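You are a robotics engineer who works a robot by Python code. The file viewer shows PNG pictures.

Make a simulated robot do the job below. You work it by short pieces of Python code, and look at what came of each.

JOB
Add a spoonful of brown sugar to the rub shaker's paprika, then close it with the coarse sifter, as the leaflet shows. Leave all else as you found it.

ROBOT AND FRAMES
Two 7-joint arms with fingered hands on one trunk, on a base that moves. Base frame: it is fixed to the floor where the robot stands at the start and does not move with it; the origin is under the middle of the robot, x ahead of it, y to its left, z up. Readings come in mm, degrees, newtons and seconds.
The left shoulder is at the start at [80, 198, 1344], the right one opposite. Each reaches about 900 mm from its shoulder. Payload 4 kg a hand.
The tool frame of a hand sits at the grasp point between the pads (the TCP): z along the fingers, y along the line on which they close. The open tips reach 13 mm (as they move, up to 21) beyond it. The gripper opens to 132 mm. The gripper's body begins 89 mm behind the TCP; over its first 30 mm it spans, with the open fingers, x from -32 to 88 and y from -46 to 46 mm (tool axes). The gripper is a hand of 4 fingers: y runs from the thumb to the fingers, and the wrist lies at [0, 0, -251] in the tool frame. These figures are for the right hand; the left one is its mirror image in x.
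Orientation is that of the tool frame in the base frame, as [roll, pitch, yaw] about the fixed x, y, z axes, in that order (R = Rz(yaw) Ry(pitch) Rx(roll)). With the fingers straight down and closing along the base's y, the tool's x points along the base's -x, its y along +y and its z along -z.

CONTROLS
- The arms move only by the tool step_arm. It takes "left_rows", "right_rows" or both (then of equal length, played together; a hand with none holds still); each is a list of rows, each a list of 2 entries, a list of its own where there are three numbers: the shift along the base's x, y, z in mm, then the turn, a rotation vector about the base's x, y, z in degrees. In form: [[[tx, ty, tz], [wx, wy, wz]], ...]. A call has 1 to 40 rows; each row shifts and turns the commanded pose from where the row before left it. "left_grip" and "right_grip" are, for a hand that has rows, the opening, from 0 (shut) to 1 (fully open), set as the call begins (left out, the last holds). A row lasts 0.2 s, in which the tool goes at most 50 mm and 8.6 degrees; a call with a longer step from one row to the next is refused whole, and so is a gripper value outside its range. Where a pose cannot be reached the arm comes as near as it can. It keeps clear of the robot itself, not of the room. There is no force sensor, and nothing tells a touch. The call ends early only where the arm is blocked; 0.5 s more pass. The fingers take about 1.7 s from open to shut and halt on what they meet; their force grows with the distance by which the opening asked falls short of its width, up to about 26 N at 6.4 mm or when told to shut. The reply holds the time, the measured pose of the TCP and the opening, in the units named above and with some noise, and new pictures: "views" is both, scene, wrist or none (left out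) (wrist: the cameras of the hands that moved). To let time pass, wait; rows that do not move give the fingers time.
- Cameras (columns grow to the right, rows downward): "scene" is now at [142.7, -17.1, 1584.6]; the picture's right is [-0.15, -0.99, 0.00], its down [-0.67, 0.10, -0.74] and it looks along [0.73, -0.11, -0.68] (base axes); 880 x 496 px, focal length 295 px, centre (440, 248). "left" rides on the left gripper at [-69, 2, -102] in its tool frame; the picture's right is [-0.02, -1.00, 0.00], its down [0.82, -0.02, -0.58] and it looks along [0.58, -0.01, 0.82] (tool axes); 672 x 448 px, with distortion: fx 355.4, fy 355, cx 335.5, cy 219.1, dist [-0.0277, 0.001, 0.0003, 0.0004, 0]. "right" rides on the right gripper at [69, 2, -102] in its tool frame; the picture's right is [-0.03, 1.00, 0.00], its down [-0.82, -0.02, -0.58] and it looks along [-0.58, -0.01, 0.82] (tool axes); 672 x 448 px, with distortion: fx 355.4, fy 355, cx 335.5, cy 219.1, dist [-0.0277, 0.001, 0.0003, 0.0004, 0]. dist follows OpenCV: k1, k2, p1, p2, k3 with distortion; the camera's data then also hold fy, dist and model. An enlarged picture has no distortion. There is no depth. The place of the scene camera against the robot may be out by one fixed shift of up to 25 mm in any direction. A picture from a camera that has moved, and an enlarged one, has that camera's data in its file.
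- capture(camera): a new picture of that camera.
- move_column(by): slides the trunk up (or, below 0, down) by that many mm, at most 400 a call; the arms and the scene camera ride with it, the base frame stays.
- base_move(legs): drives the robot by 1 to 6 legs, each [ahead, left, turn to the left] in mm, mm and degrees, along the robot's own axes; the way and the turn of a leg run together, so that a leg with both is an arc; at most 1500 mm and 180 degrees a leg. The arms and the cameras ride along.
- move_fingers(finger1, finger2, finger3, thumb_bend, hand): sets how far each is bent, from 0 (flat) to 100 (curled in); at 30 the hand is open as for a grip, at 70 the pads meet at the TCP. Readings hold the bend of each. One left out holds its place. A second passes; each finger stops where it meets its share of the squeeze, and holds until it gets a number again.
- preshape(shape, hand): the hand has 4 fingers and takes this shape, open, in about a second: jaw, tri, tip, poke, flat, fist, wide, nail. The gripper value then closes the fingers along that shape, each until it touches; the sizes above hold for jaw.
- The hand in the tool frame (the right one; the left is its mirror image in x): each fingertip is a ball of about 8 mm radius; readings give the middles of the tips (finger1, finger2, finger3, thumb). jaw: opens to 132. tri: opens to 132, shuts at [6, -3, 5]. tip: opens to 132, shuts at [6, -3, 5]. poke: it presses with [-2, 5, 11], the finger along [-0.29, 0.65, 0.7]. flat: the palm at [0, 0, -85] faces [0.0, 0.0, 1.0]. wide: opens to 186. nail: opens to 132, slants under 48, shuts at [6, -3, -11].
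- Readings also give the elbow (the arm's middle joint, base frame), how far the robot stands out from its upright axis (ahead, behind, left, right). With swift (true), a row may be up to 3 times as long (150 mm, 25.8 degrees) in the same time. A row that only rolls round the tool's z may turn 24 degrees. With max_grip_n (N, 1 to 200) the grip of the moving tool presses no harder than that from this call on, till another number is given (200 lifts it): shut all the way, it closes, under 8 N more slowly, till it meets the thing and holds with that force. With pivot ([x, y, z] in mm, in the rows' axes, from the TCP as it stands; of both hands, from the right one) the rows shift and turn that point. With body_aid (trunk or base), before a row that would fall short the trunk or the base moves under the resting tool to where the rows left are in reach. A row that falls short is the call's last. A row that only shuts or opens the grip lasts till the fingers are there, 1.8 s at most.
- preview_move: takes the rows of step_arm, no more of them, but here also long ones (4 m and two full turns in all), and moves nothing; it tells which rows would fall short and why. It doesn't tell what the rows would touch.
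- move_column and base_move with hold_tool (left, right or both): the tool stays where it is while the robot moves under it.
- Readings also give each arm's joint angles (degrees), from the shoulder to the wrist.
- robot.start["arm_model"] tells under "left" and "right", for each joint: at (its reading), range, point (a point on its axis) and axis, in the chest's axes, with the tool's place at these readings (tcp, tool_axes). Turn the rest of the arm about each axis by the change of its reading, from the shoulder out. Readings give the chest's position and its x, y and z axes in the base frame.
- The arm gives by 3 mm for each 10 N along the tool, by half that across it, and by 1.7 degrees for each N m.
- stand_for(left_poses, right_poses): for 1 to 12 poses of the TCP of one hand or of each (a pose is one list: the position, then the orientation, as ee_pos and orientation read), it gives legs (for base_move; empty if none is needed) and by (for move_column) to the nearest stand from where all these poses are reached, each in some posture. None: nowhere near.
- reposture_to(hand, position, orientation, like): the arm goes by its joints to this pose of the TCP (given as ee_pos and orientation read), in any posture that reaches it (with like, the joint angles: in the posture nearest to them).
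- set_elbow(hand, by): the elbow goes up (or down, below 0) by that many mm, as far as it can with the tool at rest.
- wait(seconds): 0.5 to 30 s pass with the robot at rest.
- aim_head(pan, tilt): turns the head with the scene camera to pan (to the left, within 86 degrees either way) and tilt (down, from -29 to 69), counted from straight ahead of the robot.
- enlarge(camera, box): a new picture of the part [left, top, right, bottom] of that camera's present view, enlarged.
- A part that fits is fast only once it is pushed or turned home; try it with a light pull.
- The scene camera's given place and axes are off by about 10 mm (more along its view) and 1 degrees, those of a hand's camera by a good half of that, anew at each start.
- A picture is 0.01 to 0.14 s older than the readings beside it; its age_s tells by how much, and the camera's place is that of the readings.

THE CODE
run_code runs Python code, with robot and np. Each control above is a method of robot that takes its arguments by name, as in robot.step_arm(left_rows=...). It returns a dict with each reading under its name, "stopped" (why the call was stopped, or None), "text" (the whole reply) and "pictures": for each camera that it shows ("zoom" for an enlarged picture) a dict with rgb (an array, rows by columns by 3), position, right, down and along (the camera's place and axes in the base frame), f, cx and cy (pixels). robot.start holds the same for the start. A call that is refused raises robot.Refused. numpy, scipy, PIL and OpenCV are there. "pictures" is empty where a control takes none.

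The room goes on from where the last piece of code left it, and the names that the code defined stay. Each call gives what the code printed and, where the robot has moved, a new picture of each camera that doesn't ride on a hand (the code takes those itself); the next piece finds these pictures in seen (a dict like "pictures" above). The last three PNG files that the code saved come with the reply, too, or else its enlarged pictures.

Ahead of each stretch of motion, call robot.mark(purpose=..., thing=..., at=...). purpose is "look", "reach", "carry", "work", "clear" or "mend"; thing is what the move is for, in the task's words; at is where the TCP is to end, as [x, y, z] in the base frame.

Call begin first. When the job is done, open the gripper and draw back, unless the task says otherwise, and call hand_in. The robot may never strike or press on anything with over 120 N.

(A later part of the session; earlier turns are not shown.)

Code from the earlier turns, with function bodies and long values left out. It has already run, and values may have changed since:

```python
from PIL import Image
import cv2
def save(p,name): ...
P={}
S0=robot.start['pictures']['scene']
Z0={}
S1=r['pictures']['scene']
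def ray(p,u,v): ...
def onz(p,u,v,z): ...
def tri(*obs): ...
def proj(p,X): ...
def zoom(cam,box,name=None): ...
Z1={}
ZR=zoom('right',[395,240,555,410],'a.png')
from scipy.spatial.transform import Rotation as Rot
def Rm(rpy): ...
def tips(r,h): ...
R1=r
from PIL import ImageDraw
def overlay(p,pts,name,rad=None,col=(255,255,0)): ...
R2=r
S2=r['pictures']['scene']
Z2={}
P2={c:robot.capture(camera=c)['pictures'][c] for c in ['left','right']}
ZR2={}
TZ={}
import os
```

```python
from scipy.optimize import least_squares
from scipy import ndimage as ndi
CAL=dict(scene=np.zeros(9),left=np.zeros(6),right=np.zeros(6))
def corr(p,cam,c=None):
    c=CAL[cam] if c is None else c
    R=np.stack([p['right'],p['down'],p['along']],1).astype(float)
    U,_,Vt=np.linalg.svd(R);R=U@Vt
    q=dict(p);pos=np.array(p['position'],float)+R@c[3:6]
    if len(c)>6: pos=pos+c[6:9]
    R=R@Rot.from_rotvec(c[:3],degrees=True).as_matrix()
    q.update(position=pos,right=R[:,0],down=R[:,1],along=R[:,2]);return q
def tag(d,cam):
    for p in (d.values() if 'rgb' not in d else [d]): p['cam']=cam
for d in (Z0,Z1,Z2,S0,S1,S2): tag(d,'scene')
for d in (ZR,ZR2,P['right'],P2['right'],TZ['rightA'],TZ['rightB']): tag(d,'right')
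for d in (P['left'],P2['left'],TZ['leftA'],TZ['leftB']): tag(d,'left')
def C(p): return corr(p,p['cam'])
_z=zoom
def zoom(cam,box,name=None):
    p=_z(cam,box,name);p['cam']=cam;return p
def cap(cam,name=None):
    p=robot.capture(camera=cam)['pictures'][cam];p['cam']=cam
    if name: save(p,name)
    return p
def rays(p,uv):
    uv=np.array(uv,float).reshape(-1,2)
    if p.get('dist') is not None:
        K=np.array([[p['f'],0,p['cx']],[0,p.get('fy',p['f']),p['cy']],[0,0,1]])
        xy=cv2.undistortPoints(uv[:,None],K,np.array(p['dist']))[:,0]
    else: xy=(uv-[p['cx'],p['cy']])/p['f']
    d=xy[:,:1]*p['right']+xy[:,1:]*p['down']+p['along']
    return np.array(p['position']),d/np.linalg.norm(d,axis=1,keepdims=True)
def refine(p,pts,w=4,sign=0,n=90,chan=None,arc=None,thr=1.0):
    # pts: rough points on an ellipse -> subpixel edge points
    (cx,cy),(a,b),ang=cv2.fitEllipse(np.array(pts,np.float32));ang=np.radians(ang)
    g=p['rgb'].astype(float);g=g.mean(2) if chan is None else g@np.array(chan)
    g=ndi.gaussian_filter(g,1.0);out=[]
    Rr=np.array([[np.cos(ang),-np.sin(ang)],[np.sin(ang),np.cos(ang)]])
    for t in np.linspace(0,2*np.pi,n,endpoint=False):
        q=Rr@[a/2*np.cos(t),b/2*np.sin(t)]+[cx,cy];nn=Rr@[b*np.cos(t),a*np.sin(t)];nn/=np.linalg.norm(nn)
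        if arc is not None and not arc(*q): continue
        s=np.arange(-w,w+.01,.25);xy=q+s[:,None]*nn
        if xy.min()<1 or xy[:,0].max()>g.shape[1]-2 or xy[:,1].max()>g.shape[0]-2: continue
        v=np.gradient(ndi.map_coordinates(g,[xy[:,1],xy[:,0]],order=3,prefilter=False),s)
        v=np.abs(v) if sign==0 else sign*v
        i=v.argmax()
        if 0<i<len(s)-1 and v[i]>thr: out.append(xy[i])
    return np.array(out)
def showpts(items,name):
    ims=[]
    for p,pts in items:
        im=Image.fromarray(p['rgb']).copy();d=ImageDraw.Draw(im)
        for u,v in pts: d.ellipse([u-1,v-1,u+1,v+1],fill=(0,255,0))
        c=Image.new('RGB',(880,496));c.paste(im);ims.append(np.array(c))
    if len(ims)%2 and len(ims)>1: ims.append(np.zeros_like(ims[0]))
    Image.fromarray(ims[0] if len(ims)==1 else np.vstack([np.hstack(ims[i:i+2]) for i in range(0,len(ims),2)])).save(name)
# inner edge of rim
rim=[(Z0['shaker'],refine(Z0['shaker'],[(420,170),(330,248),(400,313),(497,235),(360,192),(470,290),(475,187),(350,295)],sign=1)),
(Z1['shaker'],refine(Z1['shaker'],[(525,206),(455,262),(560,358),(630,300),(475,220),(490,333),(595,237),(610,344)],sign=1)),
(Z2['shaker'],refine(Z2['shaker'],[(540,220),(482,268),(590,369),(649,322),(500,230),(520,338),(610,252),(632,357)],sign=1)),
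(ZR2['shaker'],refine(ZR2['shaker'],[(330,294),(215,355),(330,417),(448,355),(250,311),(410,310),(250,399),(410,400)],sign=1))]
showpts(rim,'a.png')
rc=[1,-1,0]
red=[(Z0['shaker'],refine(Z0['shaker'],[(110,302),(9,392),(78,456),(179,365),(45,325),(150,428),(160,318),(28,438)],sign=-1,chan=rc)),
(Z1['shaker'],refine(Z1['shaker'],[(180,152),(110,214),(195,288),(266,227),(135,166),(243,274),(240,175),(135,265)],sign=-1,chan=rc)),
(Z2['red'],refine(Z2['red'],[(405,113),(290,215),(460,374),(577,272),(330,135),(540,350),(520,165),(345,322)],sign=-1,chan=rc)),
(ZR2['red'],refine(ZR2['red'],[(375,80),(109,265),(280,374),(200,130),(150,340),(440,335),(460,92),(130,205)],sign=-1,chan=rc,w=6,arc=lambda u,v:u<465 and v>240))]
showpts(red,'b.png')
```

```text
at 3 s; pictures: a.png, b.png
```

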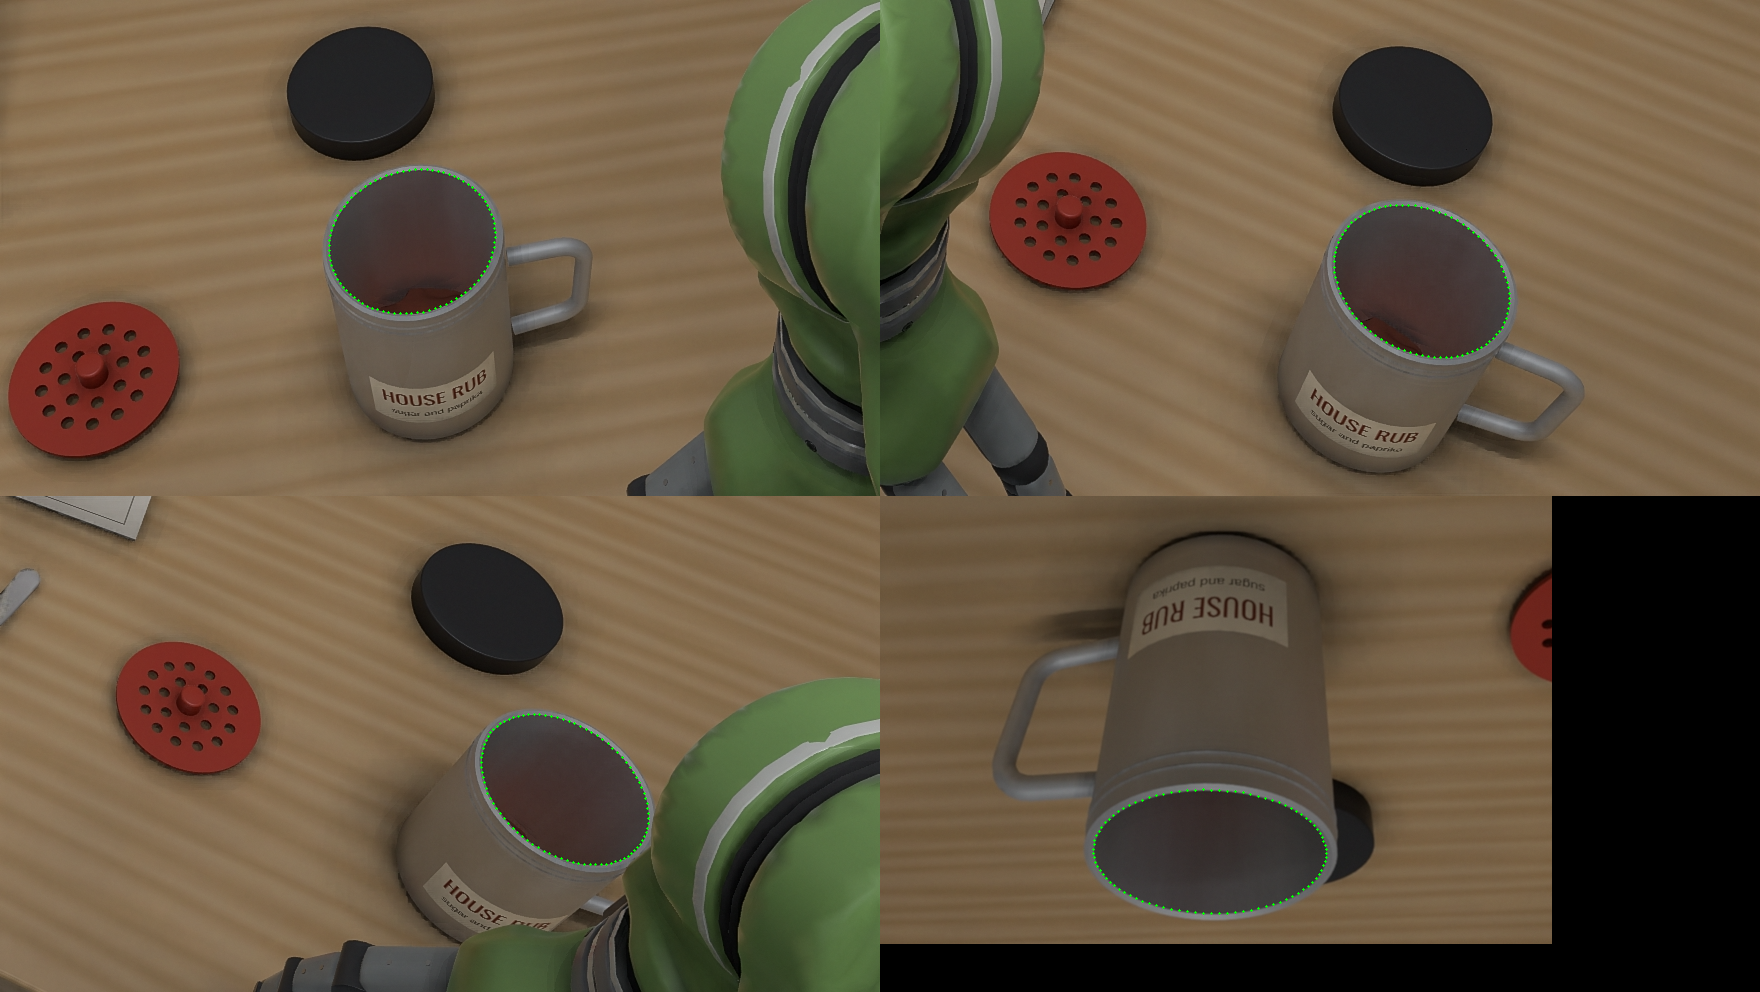

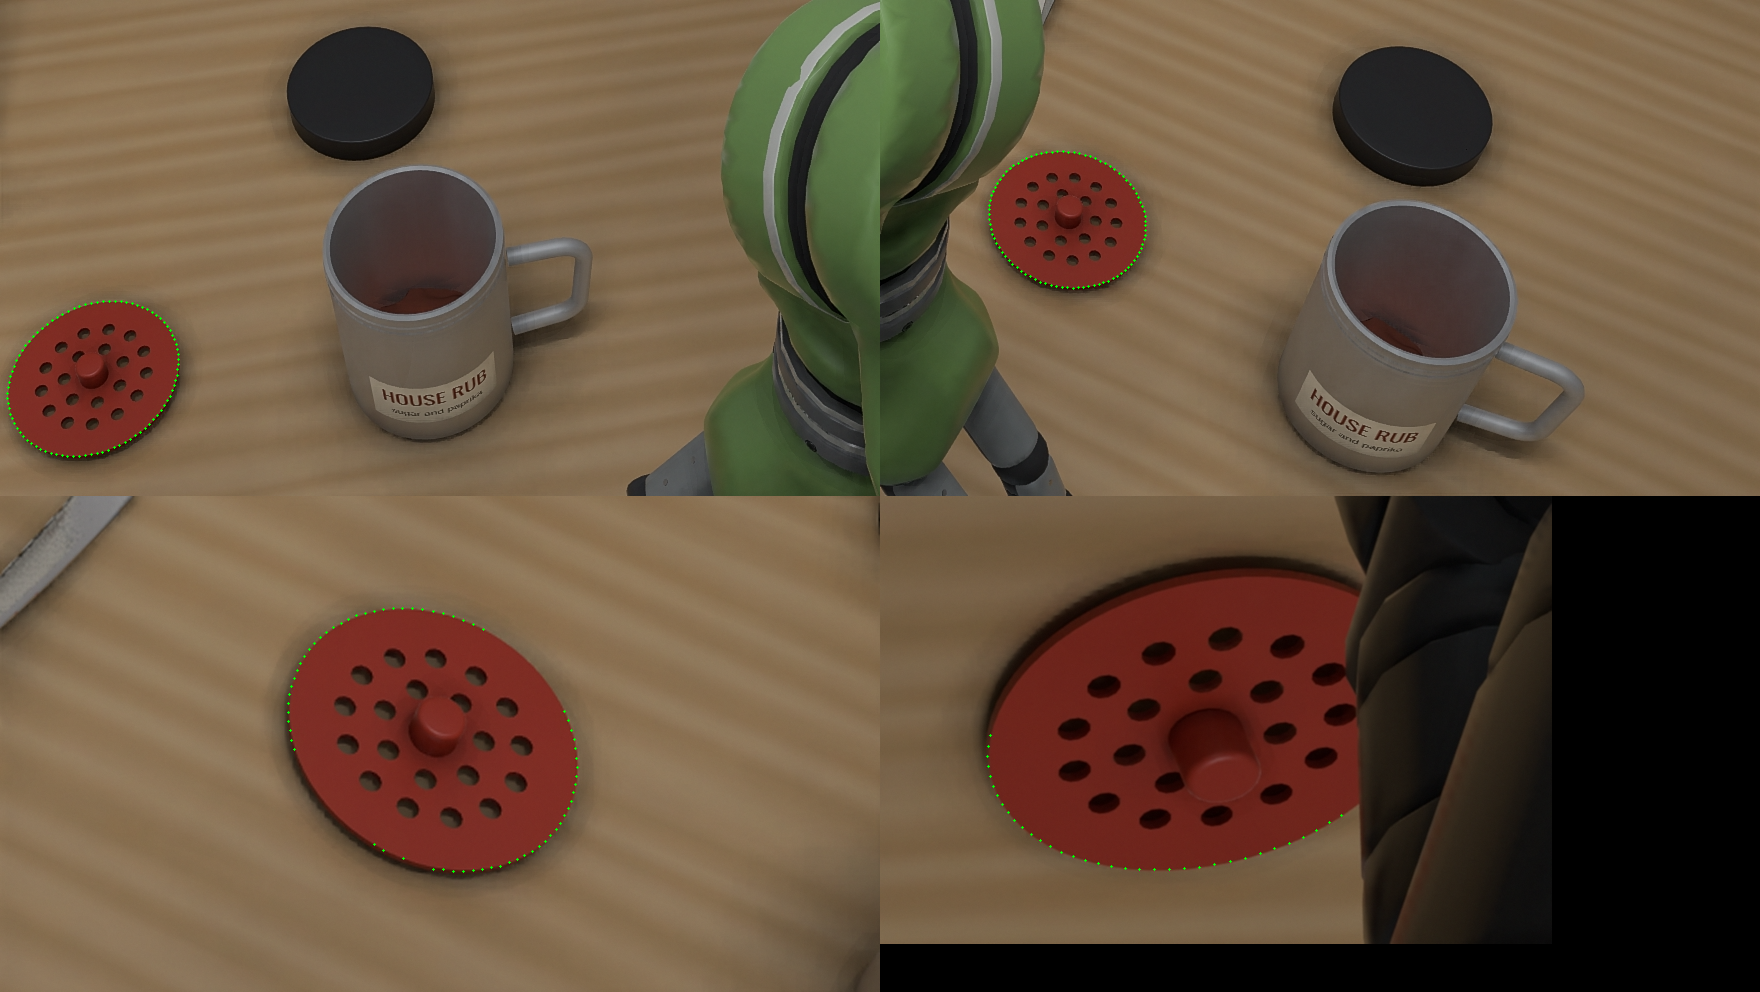

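```python
PTS={'TR':[(Z0['shaker'],495,352),(Z1['shaker'],553,424),(ZR,306,169),(ZR2['shaker'],248,162)],
'TL':[(Z0['shaker'],370,376),(Z1['shaker'],430,370),(ZR2['shaker'],407,151),(Z2['shaker'],446,367)],
'BL':[(Z0['shaker'],376,411),(Z1['shaker'],416,403),(ZR2['shaker'],406,86),(Z2['shaker'],424,390)],
'BR':[(Z0['shaker'],493,388),(Z1['shaker'],538,454),(ZR,281,103),(ZR2['shaker'],258,99)],
'knob':[(Z0['shaker'],91,364),(Z1['shaker'],188,205),(Z2['red'],438,219),(ZR2['red'],340,279)],
'fineknob':[(Z1['bowl'],484,51),(Z2['bowl'],458,59),(Z2['bowl2'],587,29)],
'leafBL':[(Z0['bowl'],826,100),(Z1['bowl'],570,213),(Z2['bowl2'],767,331)],
'leafBR':[(Z0['mid'],533,81),(Z2['spoon'],607,26)],
}
CIR={'rim':rim,'red':red}
CI0={'rim':[550,25,950,35],'red':[560,175,850,38]}
tl,tr=tips(R2,'left'),tips(R2,'right')
KN=[(TZ['leftA'],340,133,tl[0]),(TZ['leftA'],422,362,tl[1]),(TZ['leftB'],234,404,tl[2]),(TZ['leftB'],322,183,tl[3]),
(TZ['rightA'],281,122,tr[3]),(TZ['rightA'],388,355,tr[2]),(TZ['rightB'],223,344,tr[1]),(TZ['rightB'],297,96,tr[0])]
KN=[k+(1.0,) for k in KN]
tl1,tr1=tips(R1,'left'),tips(R1,'right')
KN+=[(Z1['rt'],262,212,tr1[1],2.),(Z1['rt'],220,353,tr1[0],2.),(Z1['lt'],463,294,tl1[3],2.),(Z1['lt'],405,418,tl1[2],2.)]
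def perp(p,u,v,X):
    o,d=rays(p,[u,v]);d=d[0];e=(X-o)-((X-o)@d)*d
    a=np.cross(d,p['down']);a/=np.linalg.norm(a);b=np.cross(d,a)
    return np.array([e@a,e@b])
def circres(p,pts,c):
    o,d=rays(p,pts);X=o+d*((c[2]-o[2])/d[:,2:3]);e=X[:,:2]-c[:2];rr=np.linalg.norm(e,axis=1)
    n=e/rr[:,None];k=np.abs(d[:,2])/np.sqrt(d[:,2]**2+(n*d[:,:2]).sum(1)**2)
    return (rr-c[3])*k
SOL={}
def BA(verbose=True):
    pn=list(PTS);cn=list(CIR)
    x0=np.concatenate([CAL['scene'],CAL['left'],CAL['right']]+[tri(*[(C(p),u,v) for p,u,v in PTS[k]])[0] for k in pn]+[SOL.get(k,CI0[k]) for k in cn])
    def f(x,rep=False):
        cal=dict(scene=x[:9],left=x[9:15],right=x[15:21]);res=[];i=21;cache={}
        def cc(p):
            if id(p) not in cache: cache[id(p)]=corr(p,p['cam'],cal[p['cam']])
            return cache[id(p)]
        res+=[x[:3]/0.8,x[3:6]/[6,6,10],x[6:9]/12,x[9:12]/.6,x[12:15]/4,x[15:18]/.6,x[18:21]/4]
        for k in pn:
            X=x[i:i+3];i+=3;e=[perp(cc(p),u,v,X) for p,u,v in PTS[k]];res+=[a/0.7 for a in e]
            if rep: SOL[k]=X.copy();verbose and print(k,X.round(1),[round(np.linalg.norm(a),1) for a in e])
        for k in cn:
            c=x[i:i+4];i+=4;e=[circres(cc(p),pts,c) for p,pts in CIR[k]];res+=[a/0.4*np.sqrt(6/len(a)) for a in e]
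            if rep: SOL[k]=c.copy();verbose and print(k,c.round(1),[round(np.sqrt((a**2).mean()),2) for a in e])
        e=[perp(cc(p),u,v,X) for p,u,v,X,s in KN];res+=[a/k[4] for a,k in zip(e,KN)]
        if rep and verbose: print('known',[a.round(1).tolist() for a in e])
        return np.concatenate(res)
    s=least_squares(f,x0,loss='soft_l1',x_scale='jac');x=s.x
    CAL.update(scene=x[:9].copy(),left=x[9:15].copy(),right=x[15:21].copy());f(x,True)
    sd=np.sqrt(np.diag(np.linalg.inv(s.jac.T@s.jac)))
    print({k:v.round(2).tolist() for k,v in CAL.items()});print('sd',sd[:21].round(2),sd[21:24].round(1))
np.set_printoptions(suppress=True,precision=2,linewidth=160)
BA()
```

```text
TR [530.  -16.8 910.6] [np.float64(1.3), np.float64(0.4), np.float64(0.6), np.float64(0.2)]
TL [527.6  36.5 910.3] [np.float64(0.2), np.float64(0.1), np.float64(0.2), np.float64(0.2)]
BL [527.   36.5 881.2] [np.float64(0.2), np.float64(0.6), np.float64(0.6), np.float64(0.7)]
BR [529.1 -16.5 882.5] [np.float64(1.0), np.float64(1.2), np.float64(0.5), np.float64(0.2)]
knob [572.9 165.2 875.1] [np.float64(0.8), np.float64(0.7), np.float64(0.2), np.float64(0.4)]
fineknob [725.6 822.4 878.3] [np.float64(0.3), np.float64(1.2), np.float64(0.5)]
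leafBL [616.1 639.7 870.1] [np.float64(0.3), np.float64(0.6), np.float64(0.2)]
leafBR [659.4 224.4 864.6] [np.float64(0.3), np.float64(0.3)]
rim [556.7  11.5 965.4  35. ] [np.float64(0.06), np.float64(0.05), np.float64(0.07), np.float64(0.07)]
red [570.9 164.5 867.4  38. ] [np.float64(0.1), np.float64(0.11), np.float64(0.09), np.float64(0.03)]
known [[-0.5, -0.3], [0.8, 0.5], [0.1, -0.1], [-0.4, 0.2], [0.5, -0.3], [-0.4, 0.9], [-0.2, 1.5], [-0.8, -0.8], [-0.1, -0.6], [-0.4, 0.9], [-1.9, 0.9], [-1.3, 1.0]]
{'scene': [-0.03, 0.38, -0.09, 5.46, -2.04, -6.1, 2.38, 3.77, 11.83], 'left': [0.14, -0.0, 0.15, 0.01, -3.55, -4.27], 'right': [-0.26, -0.34, 1.16, 9.03, 1.89, -0.53]}
sd [0.15 0.2  0.07 2.53 5.36 5.7  1.39 1.63 7.77 0.59 0.54 0.34 1.71 1.46 1.15 0.28 0.33 0.21 1.23 1.01 1.1 ] [1.4 1.1 1.9]
at 3 s; pictures: none, as the robot has not moved
```

```python
bowl=[(Z0['bowl'],refine(Z0['bowl'],[(510,57),(591,115),(57,392),(140,454),(300,120),(150,240),(450,325),(560,205),(300,410),(400,76)],sign=-1,w=6,arc=lambda u,v:(v<130 or u<200 or (u+v*1.3<520)))),
(Z1['bowl'],refine(Z1['bowl'],[(385,87),(242,185),(477,145),(330,243),(280,122),(450,100),(440,205),(270,228)],sign=-1,w=4,arc=lambda u,v:v<160 or u<290)),
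(Z2['bowl2'],refine(Z2['bowl2'],[(440,102),(197,275),(610,215),(365,393),(280,155),(560,135),(540,335),(250,360)],sign=-1,w=6,arc=lambda u,v:v<260 or u<300)),
(Z2['bowl'],refine(Z2['bowl'],[(378,97),(247,192),(470,160),(338,254),(290,125),(440,112),(430,224),(278,238)],sign=-1,w=4,arc=lambda u,v:v<190 or u<300))]
showpts(bowl,'a.png')
ring=[(Z0['ring'],refine(Z0['ring'],[(495,98),(545,150),(251,308),(305,361),(350,160),(450,298),(280,235),(520,220),(420,117),(380,342)],sign=1,w=6)),
(Z1['bowl'],refine(Z1['bowl'],[(503,352),(443,397),(538,380),(480,426),(460,368),(525,408),(528,359),(452,418)],sign=1,w=3))]
capc=[(Z0['shaker'],refine(Z0['shaker'],[(368,27),(287,93),(433,76),(352,141),(310,47),(415,42),(412,120),(305,127)],sign=1,w=4,arc=lambda u,v:v<85)),
(Z1['shaker'],refine(Z1['shaker'],[(520,46),(458,95),(612,120),(550,168),(480,56),(585,71),(595,157),(485,146)],sign=1,w=4,arc=lambda u,v:v<90+0.2*(u-458))),
(Z2['shaker'],refine(Z2['shaker'],[(470,47),(421,88),(563,124),(515,165),(440,54),(530,70),(550,155),(450,140)],sign=1,w=4,arc=lambda u,v:v<70+0.4*(u-421)))]
showpts(ring+capc[1:],'b.png');save(Z2['ring'],'c.png')
def fitc(obs,c0,fix={}):
    c0=np.array(c0,float);fr=[i for i in range(4) if i not in fix]
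    for i in fix:c0[i]=fix[i]
    ob=[(C(p),q) for p,q in obs]
    def f(x):
        c=c0.copy();c[fr]=x;return np.concatenate([circres(p,q,c) for p,q in ob])
    s=least_squares(f,c0[fr],loss='soft_l1',f_scale=.3);c=c0.copy();c[fr]=s.x
    return c,round(float(np.sqrt((s.fun**2).mean())),2)
print('bowl',fitc(bowl,[530,780,920,88]))
print('ring',fitc(ring,[440,560,885,30]))
print('cap',fitc(capc,[700,30,875,35]))
print('sugar',tri((C(Z0['bowl']),259,355),(C(Z2['bowl2']),306,312),(C(Z1['bowl']),309,202)))
print('spoon end',tri((C(Z0['mid']),437,185),(C(Z2['spoon']),461,74)))
for uv in [(460,72),(270,275),(190,418),(447,71),(470,88)]: print(uv,onz(C(Z2['spoon']),*uv,868))
```

```text
bowl (array([549.01, 769.7 , 918.9 ,  83.74]), 0.2)
ring (array([449.17, 561.93, 891.21,  30.9 ]), 0.12)
cap (array([713.75,  37.7 , 875.53,  37.87]), 0.14)
sugar (array([519.42, 809.1 , 880.65]), [0.7, 0.7, 0.1])
spoon end (array([613.96, 268.63, 853.27]), [1.3, 1.3])
(460, 72) [606.41 268.21 868.  ]
(270, 275) [488.17 296.57 868.  ]
(190, 418) [424.05 297.67 868.  ]
(447, 71) [604.21 272.91 868.  ]
(470, 88) [601.48 261.96 868.  ]
at 3 s; pictures: a.png, b.png, c.png
```

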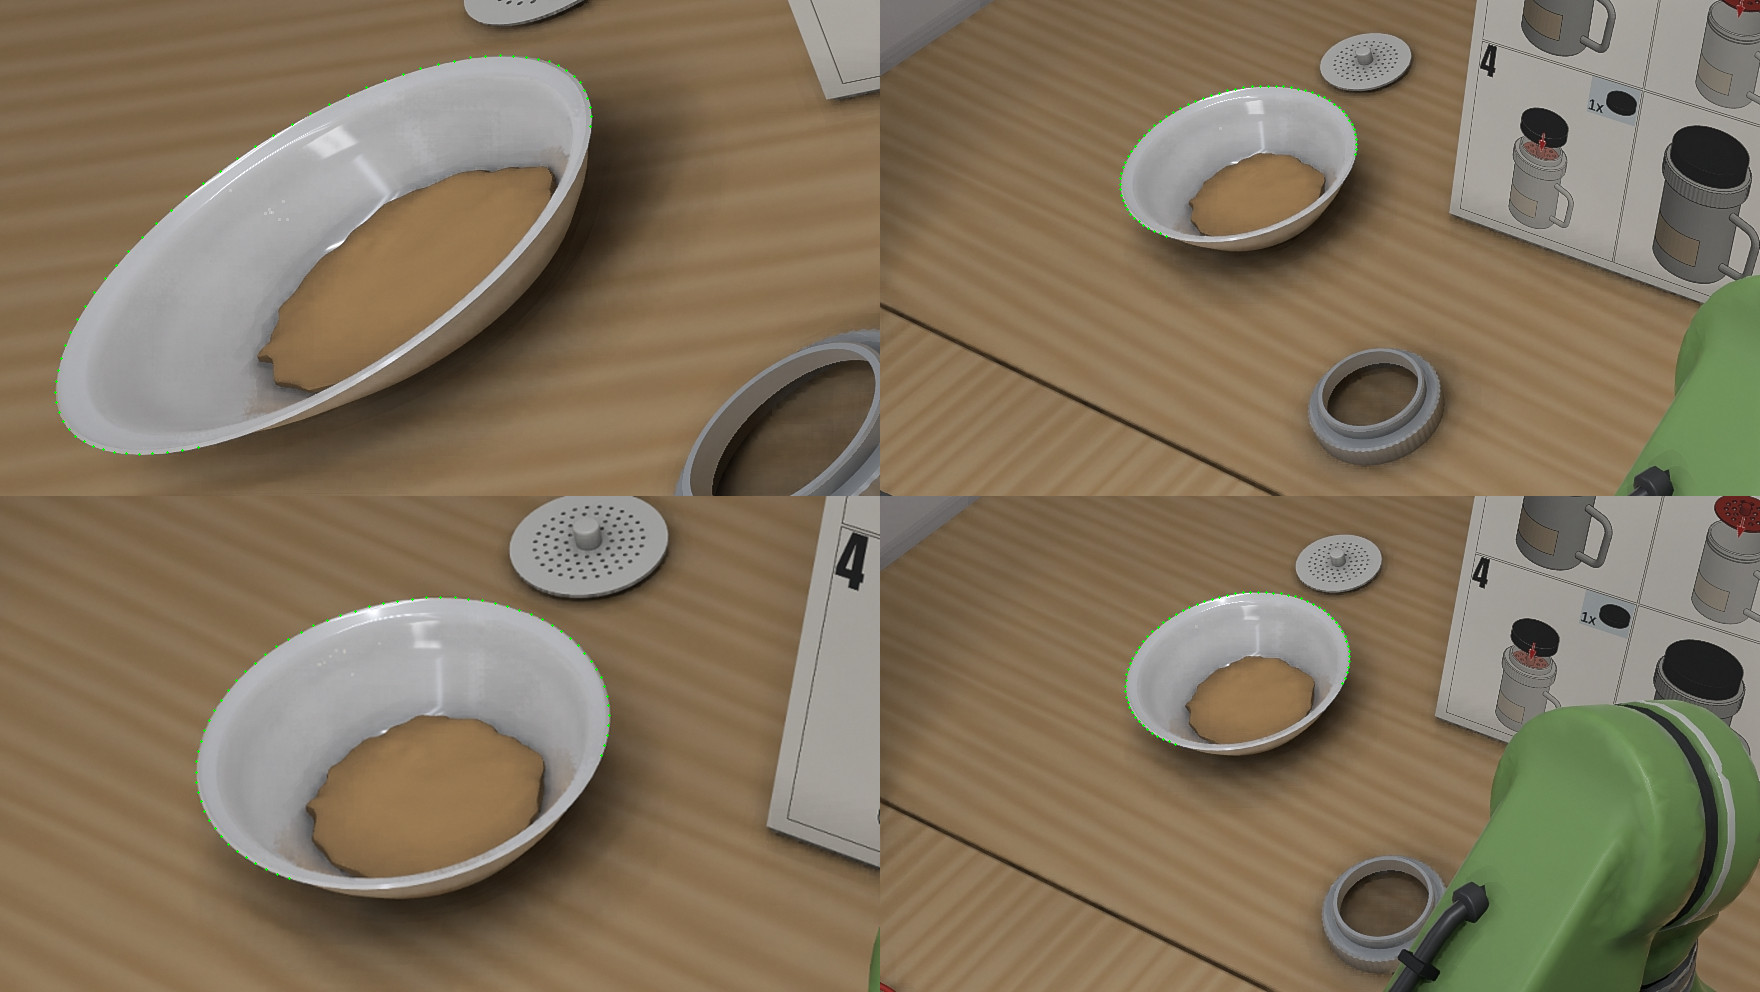

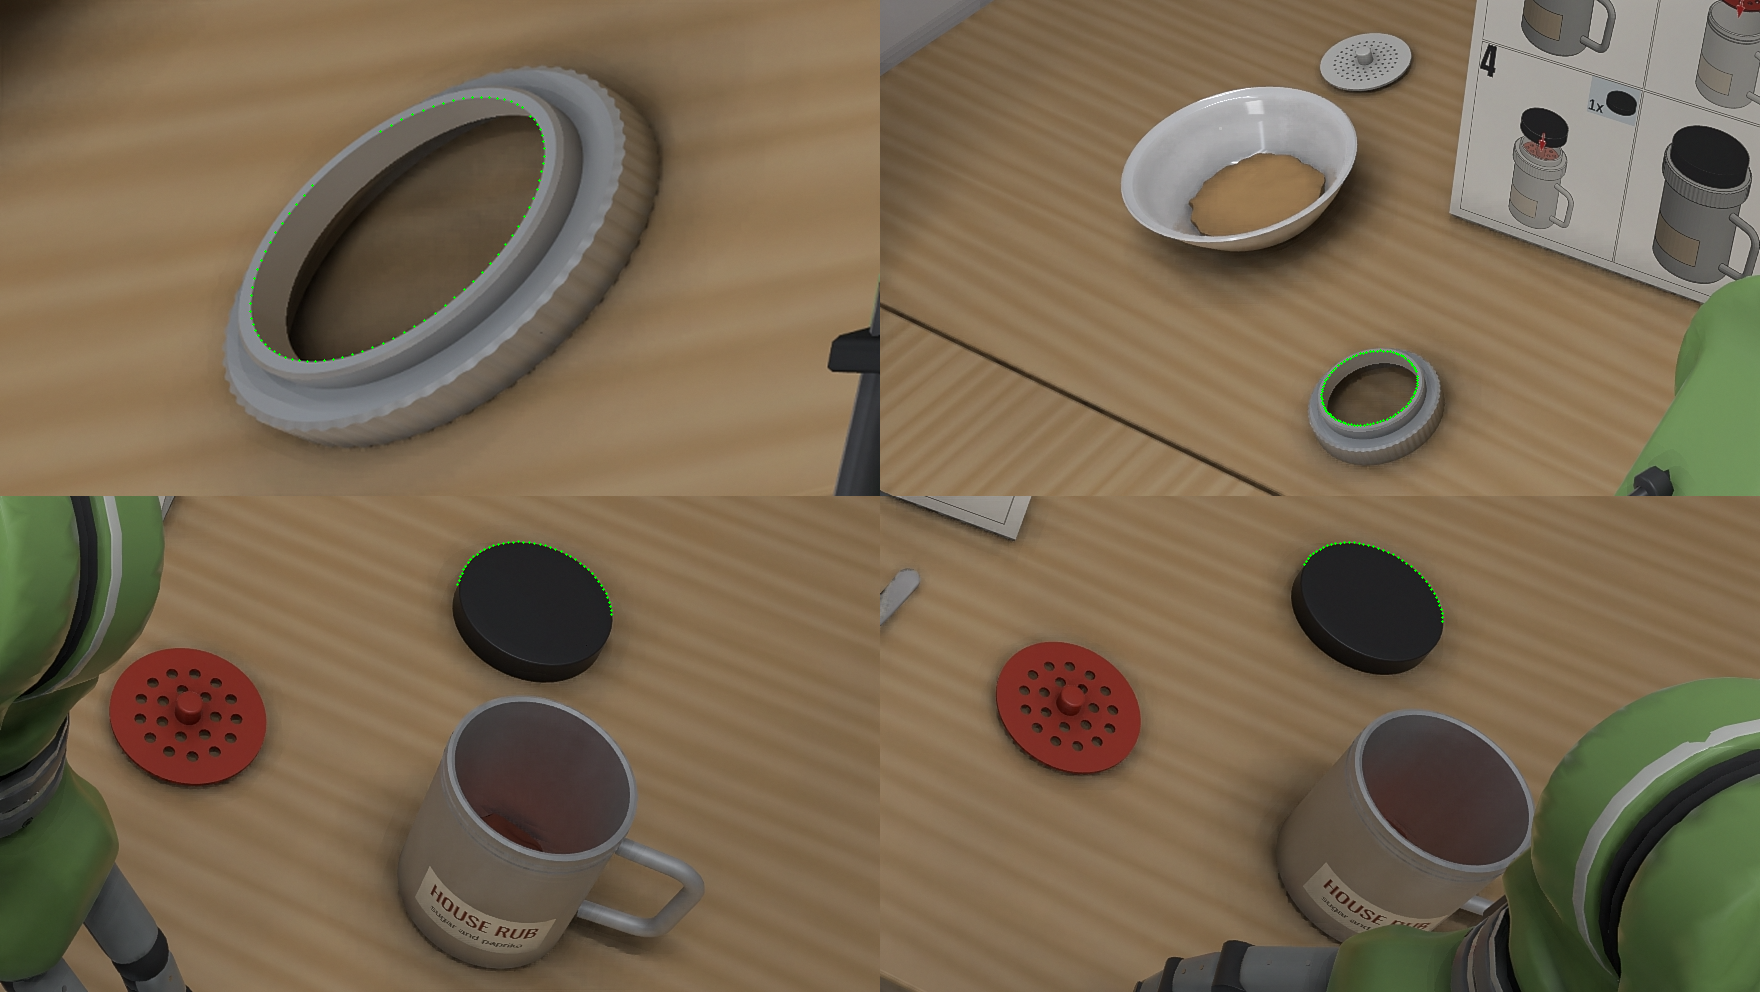

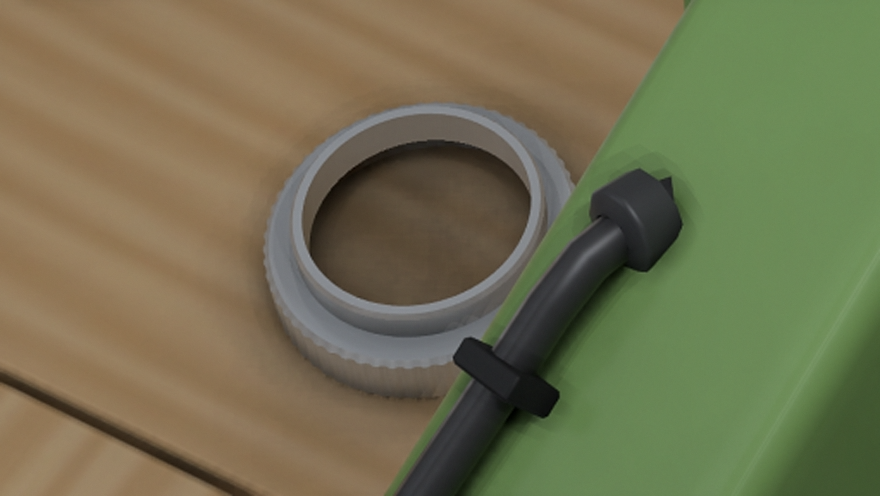

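```python
AM=robot.start['arm_model']
def fk(h,q,full=False):
    m=AM[h];R=np.eye(3);t=np.zeros(3);ax=[];pt=[]
    for i in range(7):
        a=np.array(m['axis'][i]);a/=np.linalg.norm(a);p=np.array(m['point'][i])
        ax.append(R@a);pt.append(R@p+t)
        Ri=Rot.from_rotvec(a*np.radians(q[i]-m['at'][i])).as_matrix()
        t=t+R@(p-Ri@p);R=R@Ri
    X=R@np.array(m['tcp'])+t;Rt=R@np.array(m['tool_axes']).T
    return (X,Rt,np.array(ax),np.array(pt)) if full else (X,Rt)
def ik(h,X,R,q0,it=60):
    q=np.array(q0,float);rg=np.array(AM[h]['range'])
    for k in range(it):
        x,r,ax,pt=fk(h,q,True)
        e=np.r_[X-x,200*Rot.from_matrix(R@r.T).as_rotvec()]
        if np.linalg.norm(e)<.1 and k>2:break
        J=np.vstack([np.cross(ax,x-pt).T,200*ax.T])
        if np.linalg.norm(e)>40:e*=40/np.linalg.norm(e)
        act=np.ones(7)
        for _ in range(3):
            Ja=J*act;dq=np.degrees(Ja.T@np.linalg.solve(Ja@Ja.T+25*np.eye(6),e))
            bad=((q+dq<rg[:,0])|(q+dq>rg[:,1]))&(act>0)
            if not bad.any():break
            act[bad]=0
        q=np.clip(q+dq,rg[:,0],rg[:,1])
    x,r=fk(h,q)
    return q,np.linalg.norm(X-x),np.degrees(Rot.from_matrix(R@r.T).magnitude())
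def Rz(a):return Rot.from_euler('z',a,degrees=True).as_matrix()
def Ry(a):return Rot.from_euler('y',a,degrees=True).as_matrix()
def Rx(a):return Rot.from_euler('x',a,degrees=True).as_matrix()
def Rh(head,pitch=0,roll=0): # tool x heading, pitched down by pitch; z down at 0
    return Rz(head)@Ry(pitch)@Rx(180+roll)
def rpy(R):return Rot.from_matrix(R).as_euler('xyz',degrees=True)
def sim(h,poses,q,chest,pr=True):
    q=np.array(q,float);x,r=fk(h,q);x=x+chest
    for X,R in poses:
        X=np.array(X,float);rv=Rot.from_matrix(R@r.T).as_rotvec();worst=0
        for s in np.linspace(0,1,9)[1:]:
            q,e,a=ik(h,x+(X-x)*s-chest,Rot.from_rotvec(rv*s).as_matrix()@r,q);worst=max(worst,e+a*3)
        if pr:print(X.round(),q.round(),round(worst,1),'elb',(fk(h,q,True)[3][3]+chest).round())
        x,r=X,R
    return q
tipT=np.array([150,0,0.])
def sp(tip,head,pitch): R=Rh(head,pitch);return (np.array(tip)-R@tipT,R)
def hv(a):return np.array([np.cos(np.radians(a)),np.sin(np.radians(a)),0])
B=np.array([549,770,0.]);SH=np.array([557,11,0.])
for chest in ([100,200,1344.],[100,200,1260.],[130,200,1260.]):
  for hb,hs in((180,180),(160,180)):
    print(chest,hb,hs)
    sim('left',[([570,277,950],Rh(166.5)),([570,277,870],Rh(166.5)),([570,277,990],Rh(166.5)),sp(B-30*hv(hb)+[0,0,930],hb,45),sp(B-25*hv(hb)+[0,0,872],hb,45),sp(B+40*hv(hb)+[0,0,876],hb,25),sp(B+40*hv(hb)+[0,0,930],hb,0),sp(B+40*hv(hb)+[0,0,990],hb,0),sp(SH+[0,0,985]+10*hv(hs),hs,0),sp(SH+[0,0,955]+10*hv(hs),hs,70)],R2['left_joint angles'],np.array(chest))
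```

```text
[100, 200, 1344.0] 180 180
[570. 277. 950.] [ -17.  -14.   68.   60.  118.  151. -149.] 0.0 elb [ 289.  363. 1111.]
[570. 277. 870.] [ -17.  -10.   50.   66.  130.  134. -136.] 0.0 elb [ 280.  366. 1073.]
[570. 277. 990.] [ -17.  -16.   78.   54.  111.  158. -156.] 0.0 elb [ 294.  362. 1137.]
[ 685.  770. 1036.] [  43.   23.   24.   77.  161.  114. -162.] 49.8 elb [ 336.  545. 1104.]
[680. 770. 978.] [  42.   18.   24.   77.  161.  105. -158.] 67.9 elb [ 320.  524. 1083.]
[645. 770. 939.] [  46.   35.   -2.   78.  160.  115. -170.] 62.9 elb [ 333.  556. 1088.]
[659. 770. 930.] [  38.   60.   -8.   44.  140.  118. -168.] 0.0 elb [ 416.  582. 1187.]
[659. 770. 990.] [  38.   51.   21.   29.  136.  125. -172.] 0.0 elb [ 417.  582. 1221.]
[697.  11. 985.] [-37.  73.  -7.  26. 144. 112. -89.] 11.8 elb [ 443.  201. 1261.]
[ 598.   11. 1096.] [-65.  14.  13.  95.  91.  97. -69.] 0.1 elb [ 244.  261. 1049.]
[100, 200, 1344.0] 160 180
[570. 277. 950.] [ -17.  -14.   68.   60.  118.  151. -149.] 0.0 elb [ 289.  363. 1111.]
[570. 277. 870.] [ -17.  -10.   50.   66.  130.  134. -136.] 0.0 elb [ 280.  366. 1073.]
[570. 277. 990.] [ -17.  -16.   78.   54.  111.  158. -156.] 0.0 elb [ 294.  362. 1137.]
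[ 677.  723. 1036.] [  41.   33.    1.   94.  159.  125. -172.] 71.5 elb [ 342.  540. 1086.]
[672. 725. 978.] [  40.   30.    1.   90.  159.  119. -172.] 80.1 elb [ 333.  528. 1074.]
[639. 737. 939.] [  40.   10.   62.   29.  159.  102. -172.] 75.0 elb [ 331.  525. 1159.]
[652. 732. 930.] [  34.   38.   46.    3.  146.  103. -172.] 44.9 elb [ 406.  551. 1230.]
[652. 732. 990.] [  33.   35.   57.    3.  141.  110. -172.] 38.0 elb [ 399.  541. 1246.]
[697.  11. 985.] [-37.  80. -12.  18. 147. 105. -86.] 10.5 elb [ 448.  197. 1289.]
[ 598.   11. 1096.] [-65. -16.  82.  37.  92.  85. -47.] 0.0 elb [ 231.  287. 1147.]
[100, 200, 1260.0] 180 180
[570. 277. 950.] [ -17.  -17.   92.   43.  107.  163. -159.] 8.3 elb [ 296.  361. 1091.]
[570. 277. 870.] [ -17.  -15.   69.   59.  117.  151. -149.] 0.0 elb [ 290.  363. 1031.]
[570. 277. 990.] [ -17.  -17.   90.   50.  107.  163. -160.] 37.3 elb [ 296.  361. 1086.]
[ 685.  770. 1036.] [  46.   44.   -1.   93.  161.  128. -167.] 23.3 elb [ 355.  582. 1039.]
[680. 770. 978.] [  45.   38.   -1.   93.  161.  121. -166.] 35.1 elb [ 343.  563. 1015.]
[645. 770. 939.] [  46.   20.   47.   48.  157.  120. -172.] 28.8 elb [ 336.  560. 1070.]
[659. 770. 930.] [  38.   51.   33.   16.  138.  123. -170.] 0.0 elb [ 417.  582. 1170.]
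[659. 770. 990.] [  38.   56.   41.    4.  136.  125. -172.] 0.0 elb [ 417.  582. 1220.]
[697.  11. 985.] [-37.  86.  -8.  17. 141. 116. -92.] 0.1 elb [ 451.  195. 1247.]
[ 598.   11. 1096.] [-67.  78.  -8.  17.  66. 121. -46.] 174.0 elb [ 308.   88. 1204.]
[100, 200, 1260.0] 160 180
[570. 277. 950.] [ -17.  -17.   92.   43.  107.  163. -159.] 8.3 elb [ 296.  361. 1091.]
[570. 277. 870.] [ -17.  -15.   69.   59.  117.  151. -149.] 0.0 elb [ 290.  363. 1031.]
[570. 277. 990.] [ -17.  -17.   90.   50.  107.  163. -160.] 37.3 elb [ 296.  361. 1086.]
[ 677.  723. 1036.] [  41.   52.  -26.  114.  155.  134. -168.] 81.4 elb [ 359.  554. 1022.]
[672. 725. 978.] [  40.   47.  -26.  112.  155.  128. -168.] 85.8 elb [ 346.  538. 1003.]
[639. 737. 939.] [  43.   44.  -26.  106.  160.  121. -168.] 91.2 elb [328. 538. 992.]
[652. 732. 930.] [  33.   91.  -26.   18.  141.  108. -168.] 116.1 elb [ 462.  578. 1226.]
[652. 732. 990.] [  32.   91.  -26.   27.  134.  120. -168.] 106.1 elb [ 465.  573. 1226.]
[697.  11. 985.] [-37.  88. -14.  22. 140. 118. -93.] 148.5 elb [ 451.  195. 1240.]
[ 598.   11. 1096.] [-67.  80. -14.  23.  65. 121. -48.] 174.0 elb [ 307.   90. 1196.]
[130, 200, 1260.0] 180 180
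[570. 277. 950.] [ -18.  -27.   95.   51.  107.  163. -158.] 11.5 elb [ 297.  368. 1081.]
[570. 277. 870.] [ -18.  -23.   73.   64.  116.  153. -149.] 0.0 elb [ 293.  370. 1027.]
[570. 277. 990.] [ -18.  -28.   91.   63.  107.  162. -158.] 48.1 elb [ 291.  370. 1068.]
[ 685.  770. 1036.] [  50.   33.   16.   87.  162.  131. -172.] 32.4 elb [ 365.  581. 1036.]
[680. 770. 978.] [  49.   28.   16.   87.  162.  126. -172.] 34.4 elb [ 353.  563. 1014.]
[645. 770. 939.] [  48.   43.  -18.  101.  151.  131. -172.] 29.2 elb [ 356.  560. 1001.]
[659. 770. 930.] [  39.   44.  -18.  100.  128.  138. -172.] 82.7 elb [ 384.  538. 1006.]
[659. 770. 990.] [  39.   46.  -18.  100.  128.  138. -172.] 127.9 elb [ 390.  544. 1014.]
[697.  11. 985.] [ -38.   76.  -18.   53.  123.  144. -109.] 172.1 elb [ 463.  196. 1161.]
[ 598.   11. 1096.] [-68.  35. -14. 119.  83. 112. -89.] 0.0 elb [278. 224. 977.]
[130, 200, 1260.0] 160 180
[570. 277. 950.] [ -18.  -27.   95.   51.  107.  163. -158.] 11.5 elb [ 297.  368. 1081.]
[570. 277. 870.] [ -18.  -23.   73.   64.  116.  153. -149.] 0.0 elb [ 293.  370. 1027.]
[570. 277. 990.] [ -18.  -28.   91.   63.  107.  162. -158.] 48.1 elb [ 291.  370. 1068.]
[ 677.  723. 1036.] [  42.   36.   -3.  112.  152.  138. -167.] 100.4 elb [ 373.  546. 1004.]
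[672. 725. 978.] [  41.   43.  -26.  119.  152.  131. -167.] 109.3 elb [360. 528. 988.]
[639. 737. 939.] [  45.   39.  -26.  114.  161.  122. -167.] 105.4 elb [335. 525. 974.]
[652. 732. 930.] [  34.   96.  -26.    8.  142.  105. -167.] 143.7 elb [ 489.  585. 1256.]
[652. 732. 990.] [  33.   96.  -26.    8.  138.  107. -167.] 127.8 elb [ 492.  580. 1256.]
[697.  11. 985.] [-38. 103. -26.   8. 147. 106. -85.] 155.6 elb [ 472.  189. 1296.]
[ 598.   11. 1096.] [-68. 103. -26.   8.  78. 121. -46.] 185.4 elb [ 334.   86. 1296.]
at 3 s; pictures: none, as the robot has not moved
```

```python
tipT=np.array([140,0,0.])
for chest in ([100,200,1344.],[130,200,1344.],[130,200,1310.]):
  for hb,hs in((210,200),(225,225)):
    print(chest,hb,hs)
    sim('left',[([570,277,950],Rh(166.5)),([570,277,870],Rh(166.5)),([570,277,990],Rh(175)),sp(B-30*hv(hb)+[0,0,930],hb,45),sp(B-25*hv(hb)+[0,0,872],hb,45),sp(B+40*hv(hb)+[0,0,876],hb,25),sp(B+40*hv(hb)+[0,0,930],hb,0),sp(B+40*hv(hb)+[0,0,990],hb,0),sp(SH+[0,0,985]+10*hv(hs),hs,0),sp(SH+[0,0,955]+10*hv(hs),hs,70)],R2['left_joint angles'],np.array(chest))
```

```text
[100, 200, 1344.0] 210 200
[570. 277. 950.] [ -17.  -14.   68.   60.  118.  151. -149.] 0.0 elb [ 289.  363. 1111.]
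[570. 277. 870.] [ -17.  -10.   50.   66.  130.  134. -136.] 0.0 elb [ 280.  366. 1073.]
[570. 277. 990.] [ -17.  -15.   77.   55.  110.  160. -148.] 0.0 elb [ 295.  362. 1135.]
[ 661.  834. 1029.] [  47.   32.   -3.   93.  163.   95. -133.] 0.0 elb [ 317.  544. 1073.]
[656. 832. 971.] [  45.   26.    1.   88.  164.   86. -129.] 12.3 elb [ 307.  527. 1060.]
[624. 813. 935.] [  46.   39.  -13.   87.  152.  107. -139.] 10.2 elb [ 326.  549. 1078.]
[636. 820. 930.] [  43.   72.  -17.   33.  146.  107. -137.] 0.0 elb [ 413.  614. 1227.]
[636. 820. 990.] [  43.   71.  -17.   47.  136.  126. -147.] 0.0 elb [ 411.  612. 1220.]
[679.  55. 985.] [-34.  66. -17.  57. 131. 133. -85.] 67.2 elb [ 428.  227. 1190.]
[ 593.   24. 1087.] [-67.  39. -17.  94.  69. 118. -65.] 0.0 elb [ 258.  211. 1072.]
[100, 200, 1344.0] 225 225
[570. 277. 950.] [ -17.  -14.   68.   60.  118.  151. -149.] 0.0 elb [ 289.  363. 1111.]
[570. 277. 870.] [ -17.  -10.   50.   66.  130.  134. -136.] 0.0 elb [ 280.  366. 1073.]
[570. 277. 990.] [ -17.  -15.   77.   55.  110.  160. -148.] 0.0 elb [ 295.  362. 1135.]
[ 640.  861. 1029.] [  45.   14.   34.   70.  155.   87. -115.] 0.0 elb [ 313.  532. 1096.]
[637. 858. 971.] [  45.   12.   29.   69.  159.   77. -112.] 0.0 elb [ 301.  520. 1078.]
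[610. 831. 935.] [  45.   18.   32.   58.  149.  100. -121.] 0.0 elb [ 323.  542. 1104.]
[620. 841. 930.] [  45.   71.   -4.   17.  149.  100. -121.] 0.1 elb [ 409.  629. 1254.]
[620. 841. 990.] [  45.   61.   17.   14.  143.  113. -127.] 0.0 elb [ 404.  624. 1265.]
[649. 103. 985.] [-32.  28.  46.  31. 130. 135. -63.] 0.0 elb [ 392.  264. 1187.]
[ 584.   38. 1087.] [-66.  37.  42.   9.  58. 140. -45.] 0.0 elb [ 292.  148. 1216.]
[130, 200, 1344.0] 210 200
[570. 277. 950.] [ -18.  -22.   72.   65.  116.  153. -149.] 0.0 elb [ 293.  370. 1107.]
[570. 277. 870.] [ -18.  -17.   52.   72.  129.  136. -136.] 0.0 elb [ 283.  373. 1067.]
[570. 277. 990.] [ -18.  -24.   82.   59.  108.  162. -149.] 0.0 elb [ 298.  368. 1132.]
[ 661.  834. 1029.] [  49.   27.    1.   97.  164.   98. -136.] 0.0 elb [ 330.  539. 1063.]
[656. 832. 971.] [  48.   23.    0.   94.  164.   89. -132.] 12.2 elb [ 321.  521. 1050.]
[624. 813. 935.] [  48.   35.  -13.   93.  151.  111. -143.] 7.1 elb [ 338.  543. 1066.]
[636. 820. 930.] [  45.   62.  -17.   53.  138.  121. -146.] 0.0 elb [ 417.  604. 1174.]
[636. 820. 990.] [  45.   63.  -15.   60.  128.  138. -157.] 0.0 elb [ 421.  608. 1183.]
[679.  55. 985.] [-36.  58. -15.  68. 122. 145. -92.] 162.1 elb [ 439.  230. 1159.]
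[ 593.   24. 1087.] [-70.  36. -15.  96.  65. 123. -68.] 0.0 elb [ 274.  215. 1066.]
[130, 200, 1344.0] 225 225
[570. 277. 950.] [ -18.  -22.   72.   65.  116.  153. -149.] 0.0 elb [ 293.  370. 1107.]
[570. 277. 870.] [ -18.  -17.   52.   72.  129.  136. -136.] 0.0 elb [ 283.  373. 1067.]
[570. 277. 990.] [ -18.  -24.   82.   59.  108.  162. -149.] 0.0 elb [ 298.  368. 1132.]
[ 640.  861. 1029.] [  48.   10.   36.   74.  156.   89. -119.] 0.0 elb [ 325.  526. 1087.]
[637. 858. 971.] [  48.    7.   31.   73.  160.   79. -115.] 0.0 elb [ 312.  512. 1069.]
[610. 831. 935.] [  48.   13.   34.   63.  149.  102. -124.] 0.0 elb [ 334.  535. 1093.]
[620. 841. 930.] [  47.   50.   16.   26.  143.  113. -129.] 0.0 elb [ 412.  616. 1204.]
[620. 841. 990.] [  47.   49.   26.   25.  137.  124. -136.] 0.0 elb [ 411.  616. 1224.]
[649. 103. 985.] [-34.  26.  34.  55. 115. 153. -76.] 0.0 elb [ 406.  265. 1141.]
[ 584.   38. 1087.] [-68.  32.  37.  27.  46. 152. -61.] 0.0 elb [ 304.  157. 1175.]
[130, 200, 1310.0] 210 200
[570. 277. 950.] [ -18.  -25.   82.   59.  111.  158. -154.] 0.0 elb [ 296.  369. 1098.]
[570. 277. 870.] [ -18.  -19.   60.   70.  124.  143. -142.] 0.0 elb [ 287.  371. 1048.]
[570. 277. 990.] [ -18.  -26.   94.   50.  106.  164. -151.] 0.0 elb [ 299.  368. 1130.]
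[ 661.  834. 1029.] [  49.   19.   24.   85.  162.  101. -137.] 0.1 elb [ 335.  544. 1051.]
[656. 832. 971.] [  49.   31.  -12.  103.  164.   95. -135.] 4.1 elb [ 324.  531. 1020.]
[624. 813. 935.] [  48.   37.  -13.   96.  147.  119. -146.] 0.0 elb [ 345.  550. 1039.]
[636. 820. 930.] [  45.   63.  -17.   58.  133.  131. -152.] 0.0 elb [ 419.  605. 1144.]
[636. 820. 990.] [  45.   66.  -16.   62.  121.  147. -164.] 0.0 elb [ 425.  612. 1160.]
[679.  55. 985.] [ -36.   61.  -16.   71.  113.  156. -101.] 204.0 elb [ 444.  226. 1136.]
[ 593.   24. 1087.] [-70.  39. -16.  99.  63. 126. -75.] 0.0 elb [ 278.  204. 1040.]
[130, 200, 1310.0] 225 225
[570. 277. 950.] [ -18.  -25.   82.   59.  111.  158. -154.] 0.0 elb [ 296.  369. 1098.]
[570. 277. 870.] [ -18.  -19.   60.   70.  124.  143. -142.] 0.0 elb [ 287.  371. 1048.]
[570. 277. 990.] [ -18.  -26.   94.   50.  106.  164. -151.] 0.0 elb [ 299.  368. 1130.]
[ 640.  861. 1029.] [  48.    9.   43.   71.  154.   93. -120.] 0.0 elb [ 330.  531. 1070.]
[637. 858. 971.] [  48.    6.   38.   71.  158.   84. -117.] 0.0 elb [ 317.  516. 1048.]
[610. 831. 935.] [  48.   12.   42.   60.  147.  107. -127.] 0.0 elb [ 337.  539. 1075.]
[620. 841. 930.] [  47.   49.   24.   24.  140.  119. -132.] 0.0 elb [ 411.  615. 1183.]
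[620. 841. 990.] [  47.   49.   32.   21.  134.  128. -138.] 0.0 elb [ 412.  617. 1211.]
[649. 103. 985.] [-34.  25.  44.  48. 110. 159. -81.] 0.0 elb [ 409.  264. 1131.]
[ 584.   38. 1087.] [-68.  31.  46.  20.  44. 153. -64.] 0.0 elb [ 304.  156. 1166.]
at 3 s; pictures: none, as the robot has not moved
```

```python
pl=C(P2['left']);pr=C(P2['right'])
print('side table foot',onz(pl,276,247,0),onz(pl,244,440,0),onz(pl,276,247,30))
print('base corners',onz(pl,312,100,250),onz(pl,490,105,250),onz(pl,400,60,200))
print('main foot',onz(pr,203,65,0), onz(pl,150,58,0))
print('side top',onz(C(S1),339,303,862),onz(C(S1),280,372,862),onz(pl,42,65,862),onz(pl,200,430,862))
print('front edge',onz(pl,330,43,862),onz(pr,300,141,862))
```

```text
side table foot [-500.58  536.28    0.  ] [-2246.93   887.23     0.  ] [-475.51  530.51   30.  ]
base corners [166.26 370.18 250.  ] [165.91 -59.92 250.  ] [251.57 162.39 200.  ]
main foot [ 514.34 -352.81    0.  ] [204.74 853.85   0.  ]
side top [369.28 516.09 862.  ] [154.37 506.17 862.  ] [369.98 512.82 862.  ] [-133.8   508.58  862.  ]
front edge [385.6  325.33 862.  ] [402.87   9.76 862.  ]
at 3 s; pictures: none, as the robot has not moved
```

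```python
robot.mark(purpose='reach',thing='spoon',at=[450,370,1002])
r=robot.base_move(legs=[[105,47,0]])
R3=r;S3=r['pictures']['scene'];S3['cam']='scene'
def st(r,hs=('left','right')):
    print('t',r['t'],'stopped',r['stopped'],'chest',r['chest position'])
    for h in hs: print(h,r[h+'_ee_pos'],r[h+'_orientation'],'w',r[h+'_gripper_width'],r[h+'_shape'],'q',r[h+'_joint angles'],'bend',r[h+'_bend'])
st(r);print(r['robot x, y, heading'])
P3={c:cap(c,c+'.png') for c in ['left','right']}
```

```text
t 5.2 stopped None chest [108.8, 198.9, 1343.9]
left [456.1, 370.7, 1000.8] [-179.9, -0.2, -179.9] w 131.6 jaw q [-5.9, -59.5, 95.3, 81.9, 107.0, 162.6, -157.2] bend [30.0, 30.0, 30.0, 30.0]
right [475.3, 76.1, 1001.1] [-180.0, -0.2, -179.9] w 132.0 jaw q [-14.3, -51.4, 94.8, 74.6, 105.8, 163.9, 30.1] bend [30.0, 30.0, 30.0, 30.0]
[103.4, 196.6, 0.1]
at 5 s; pictures: scene, left.png, right.png
```

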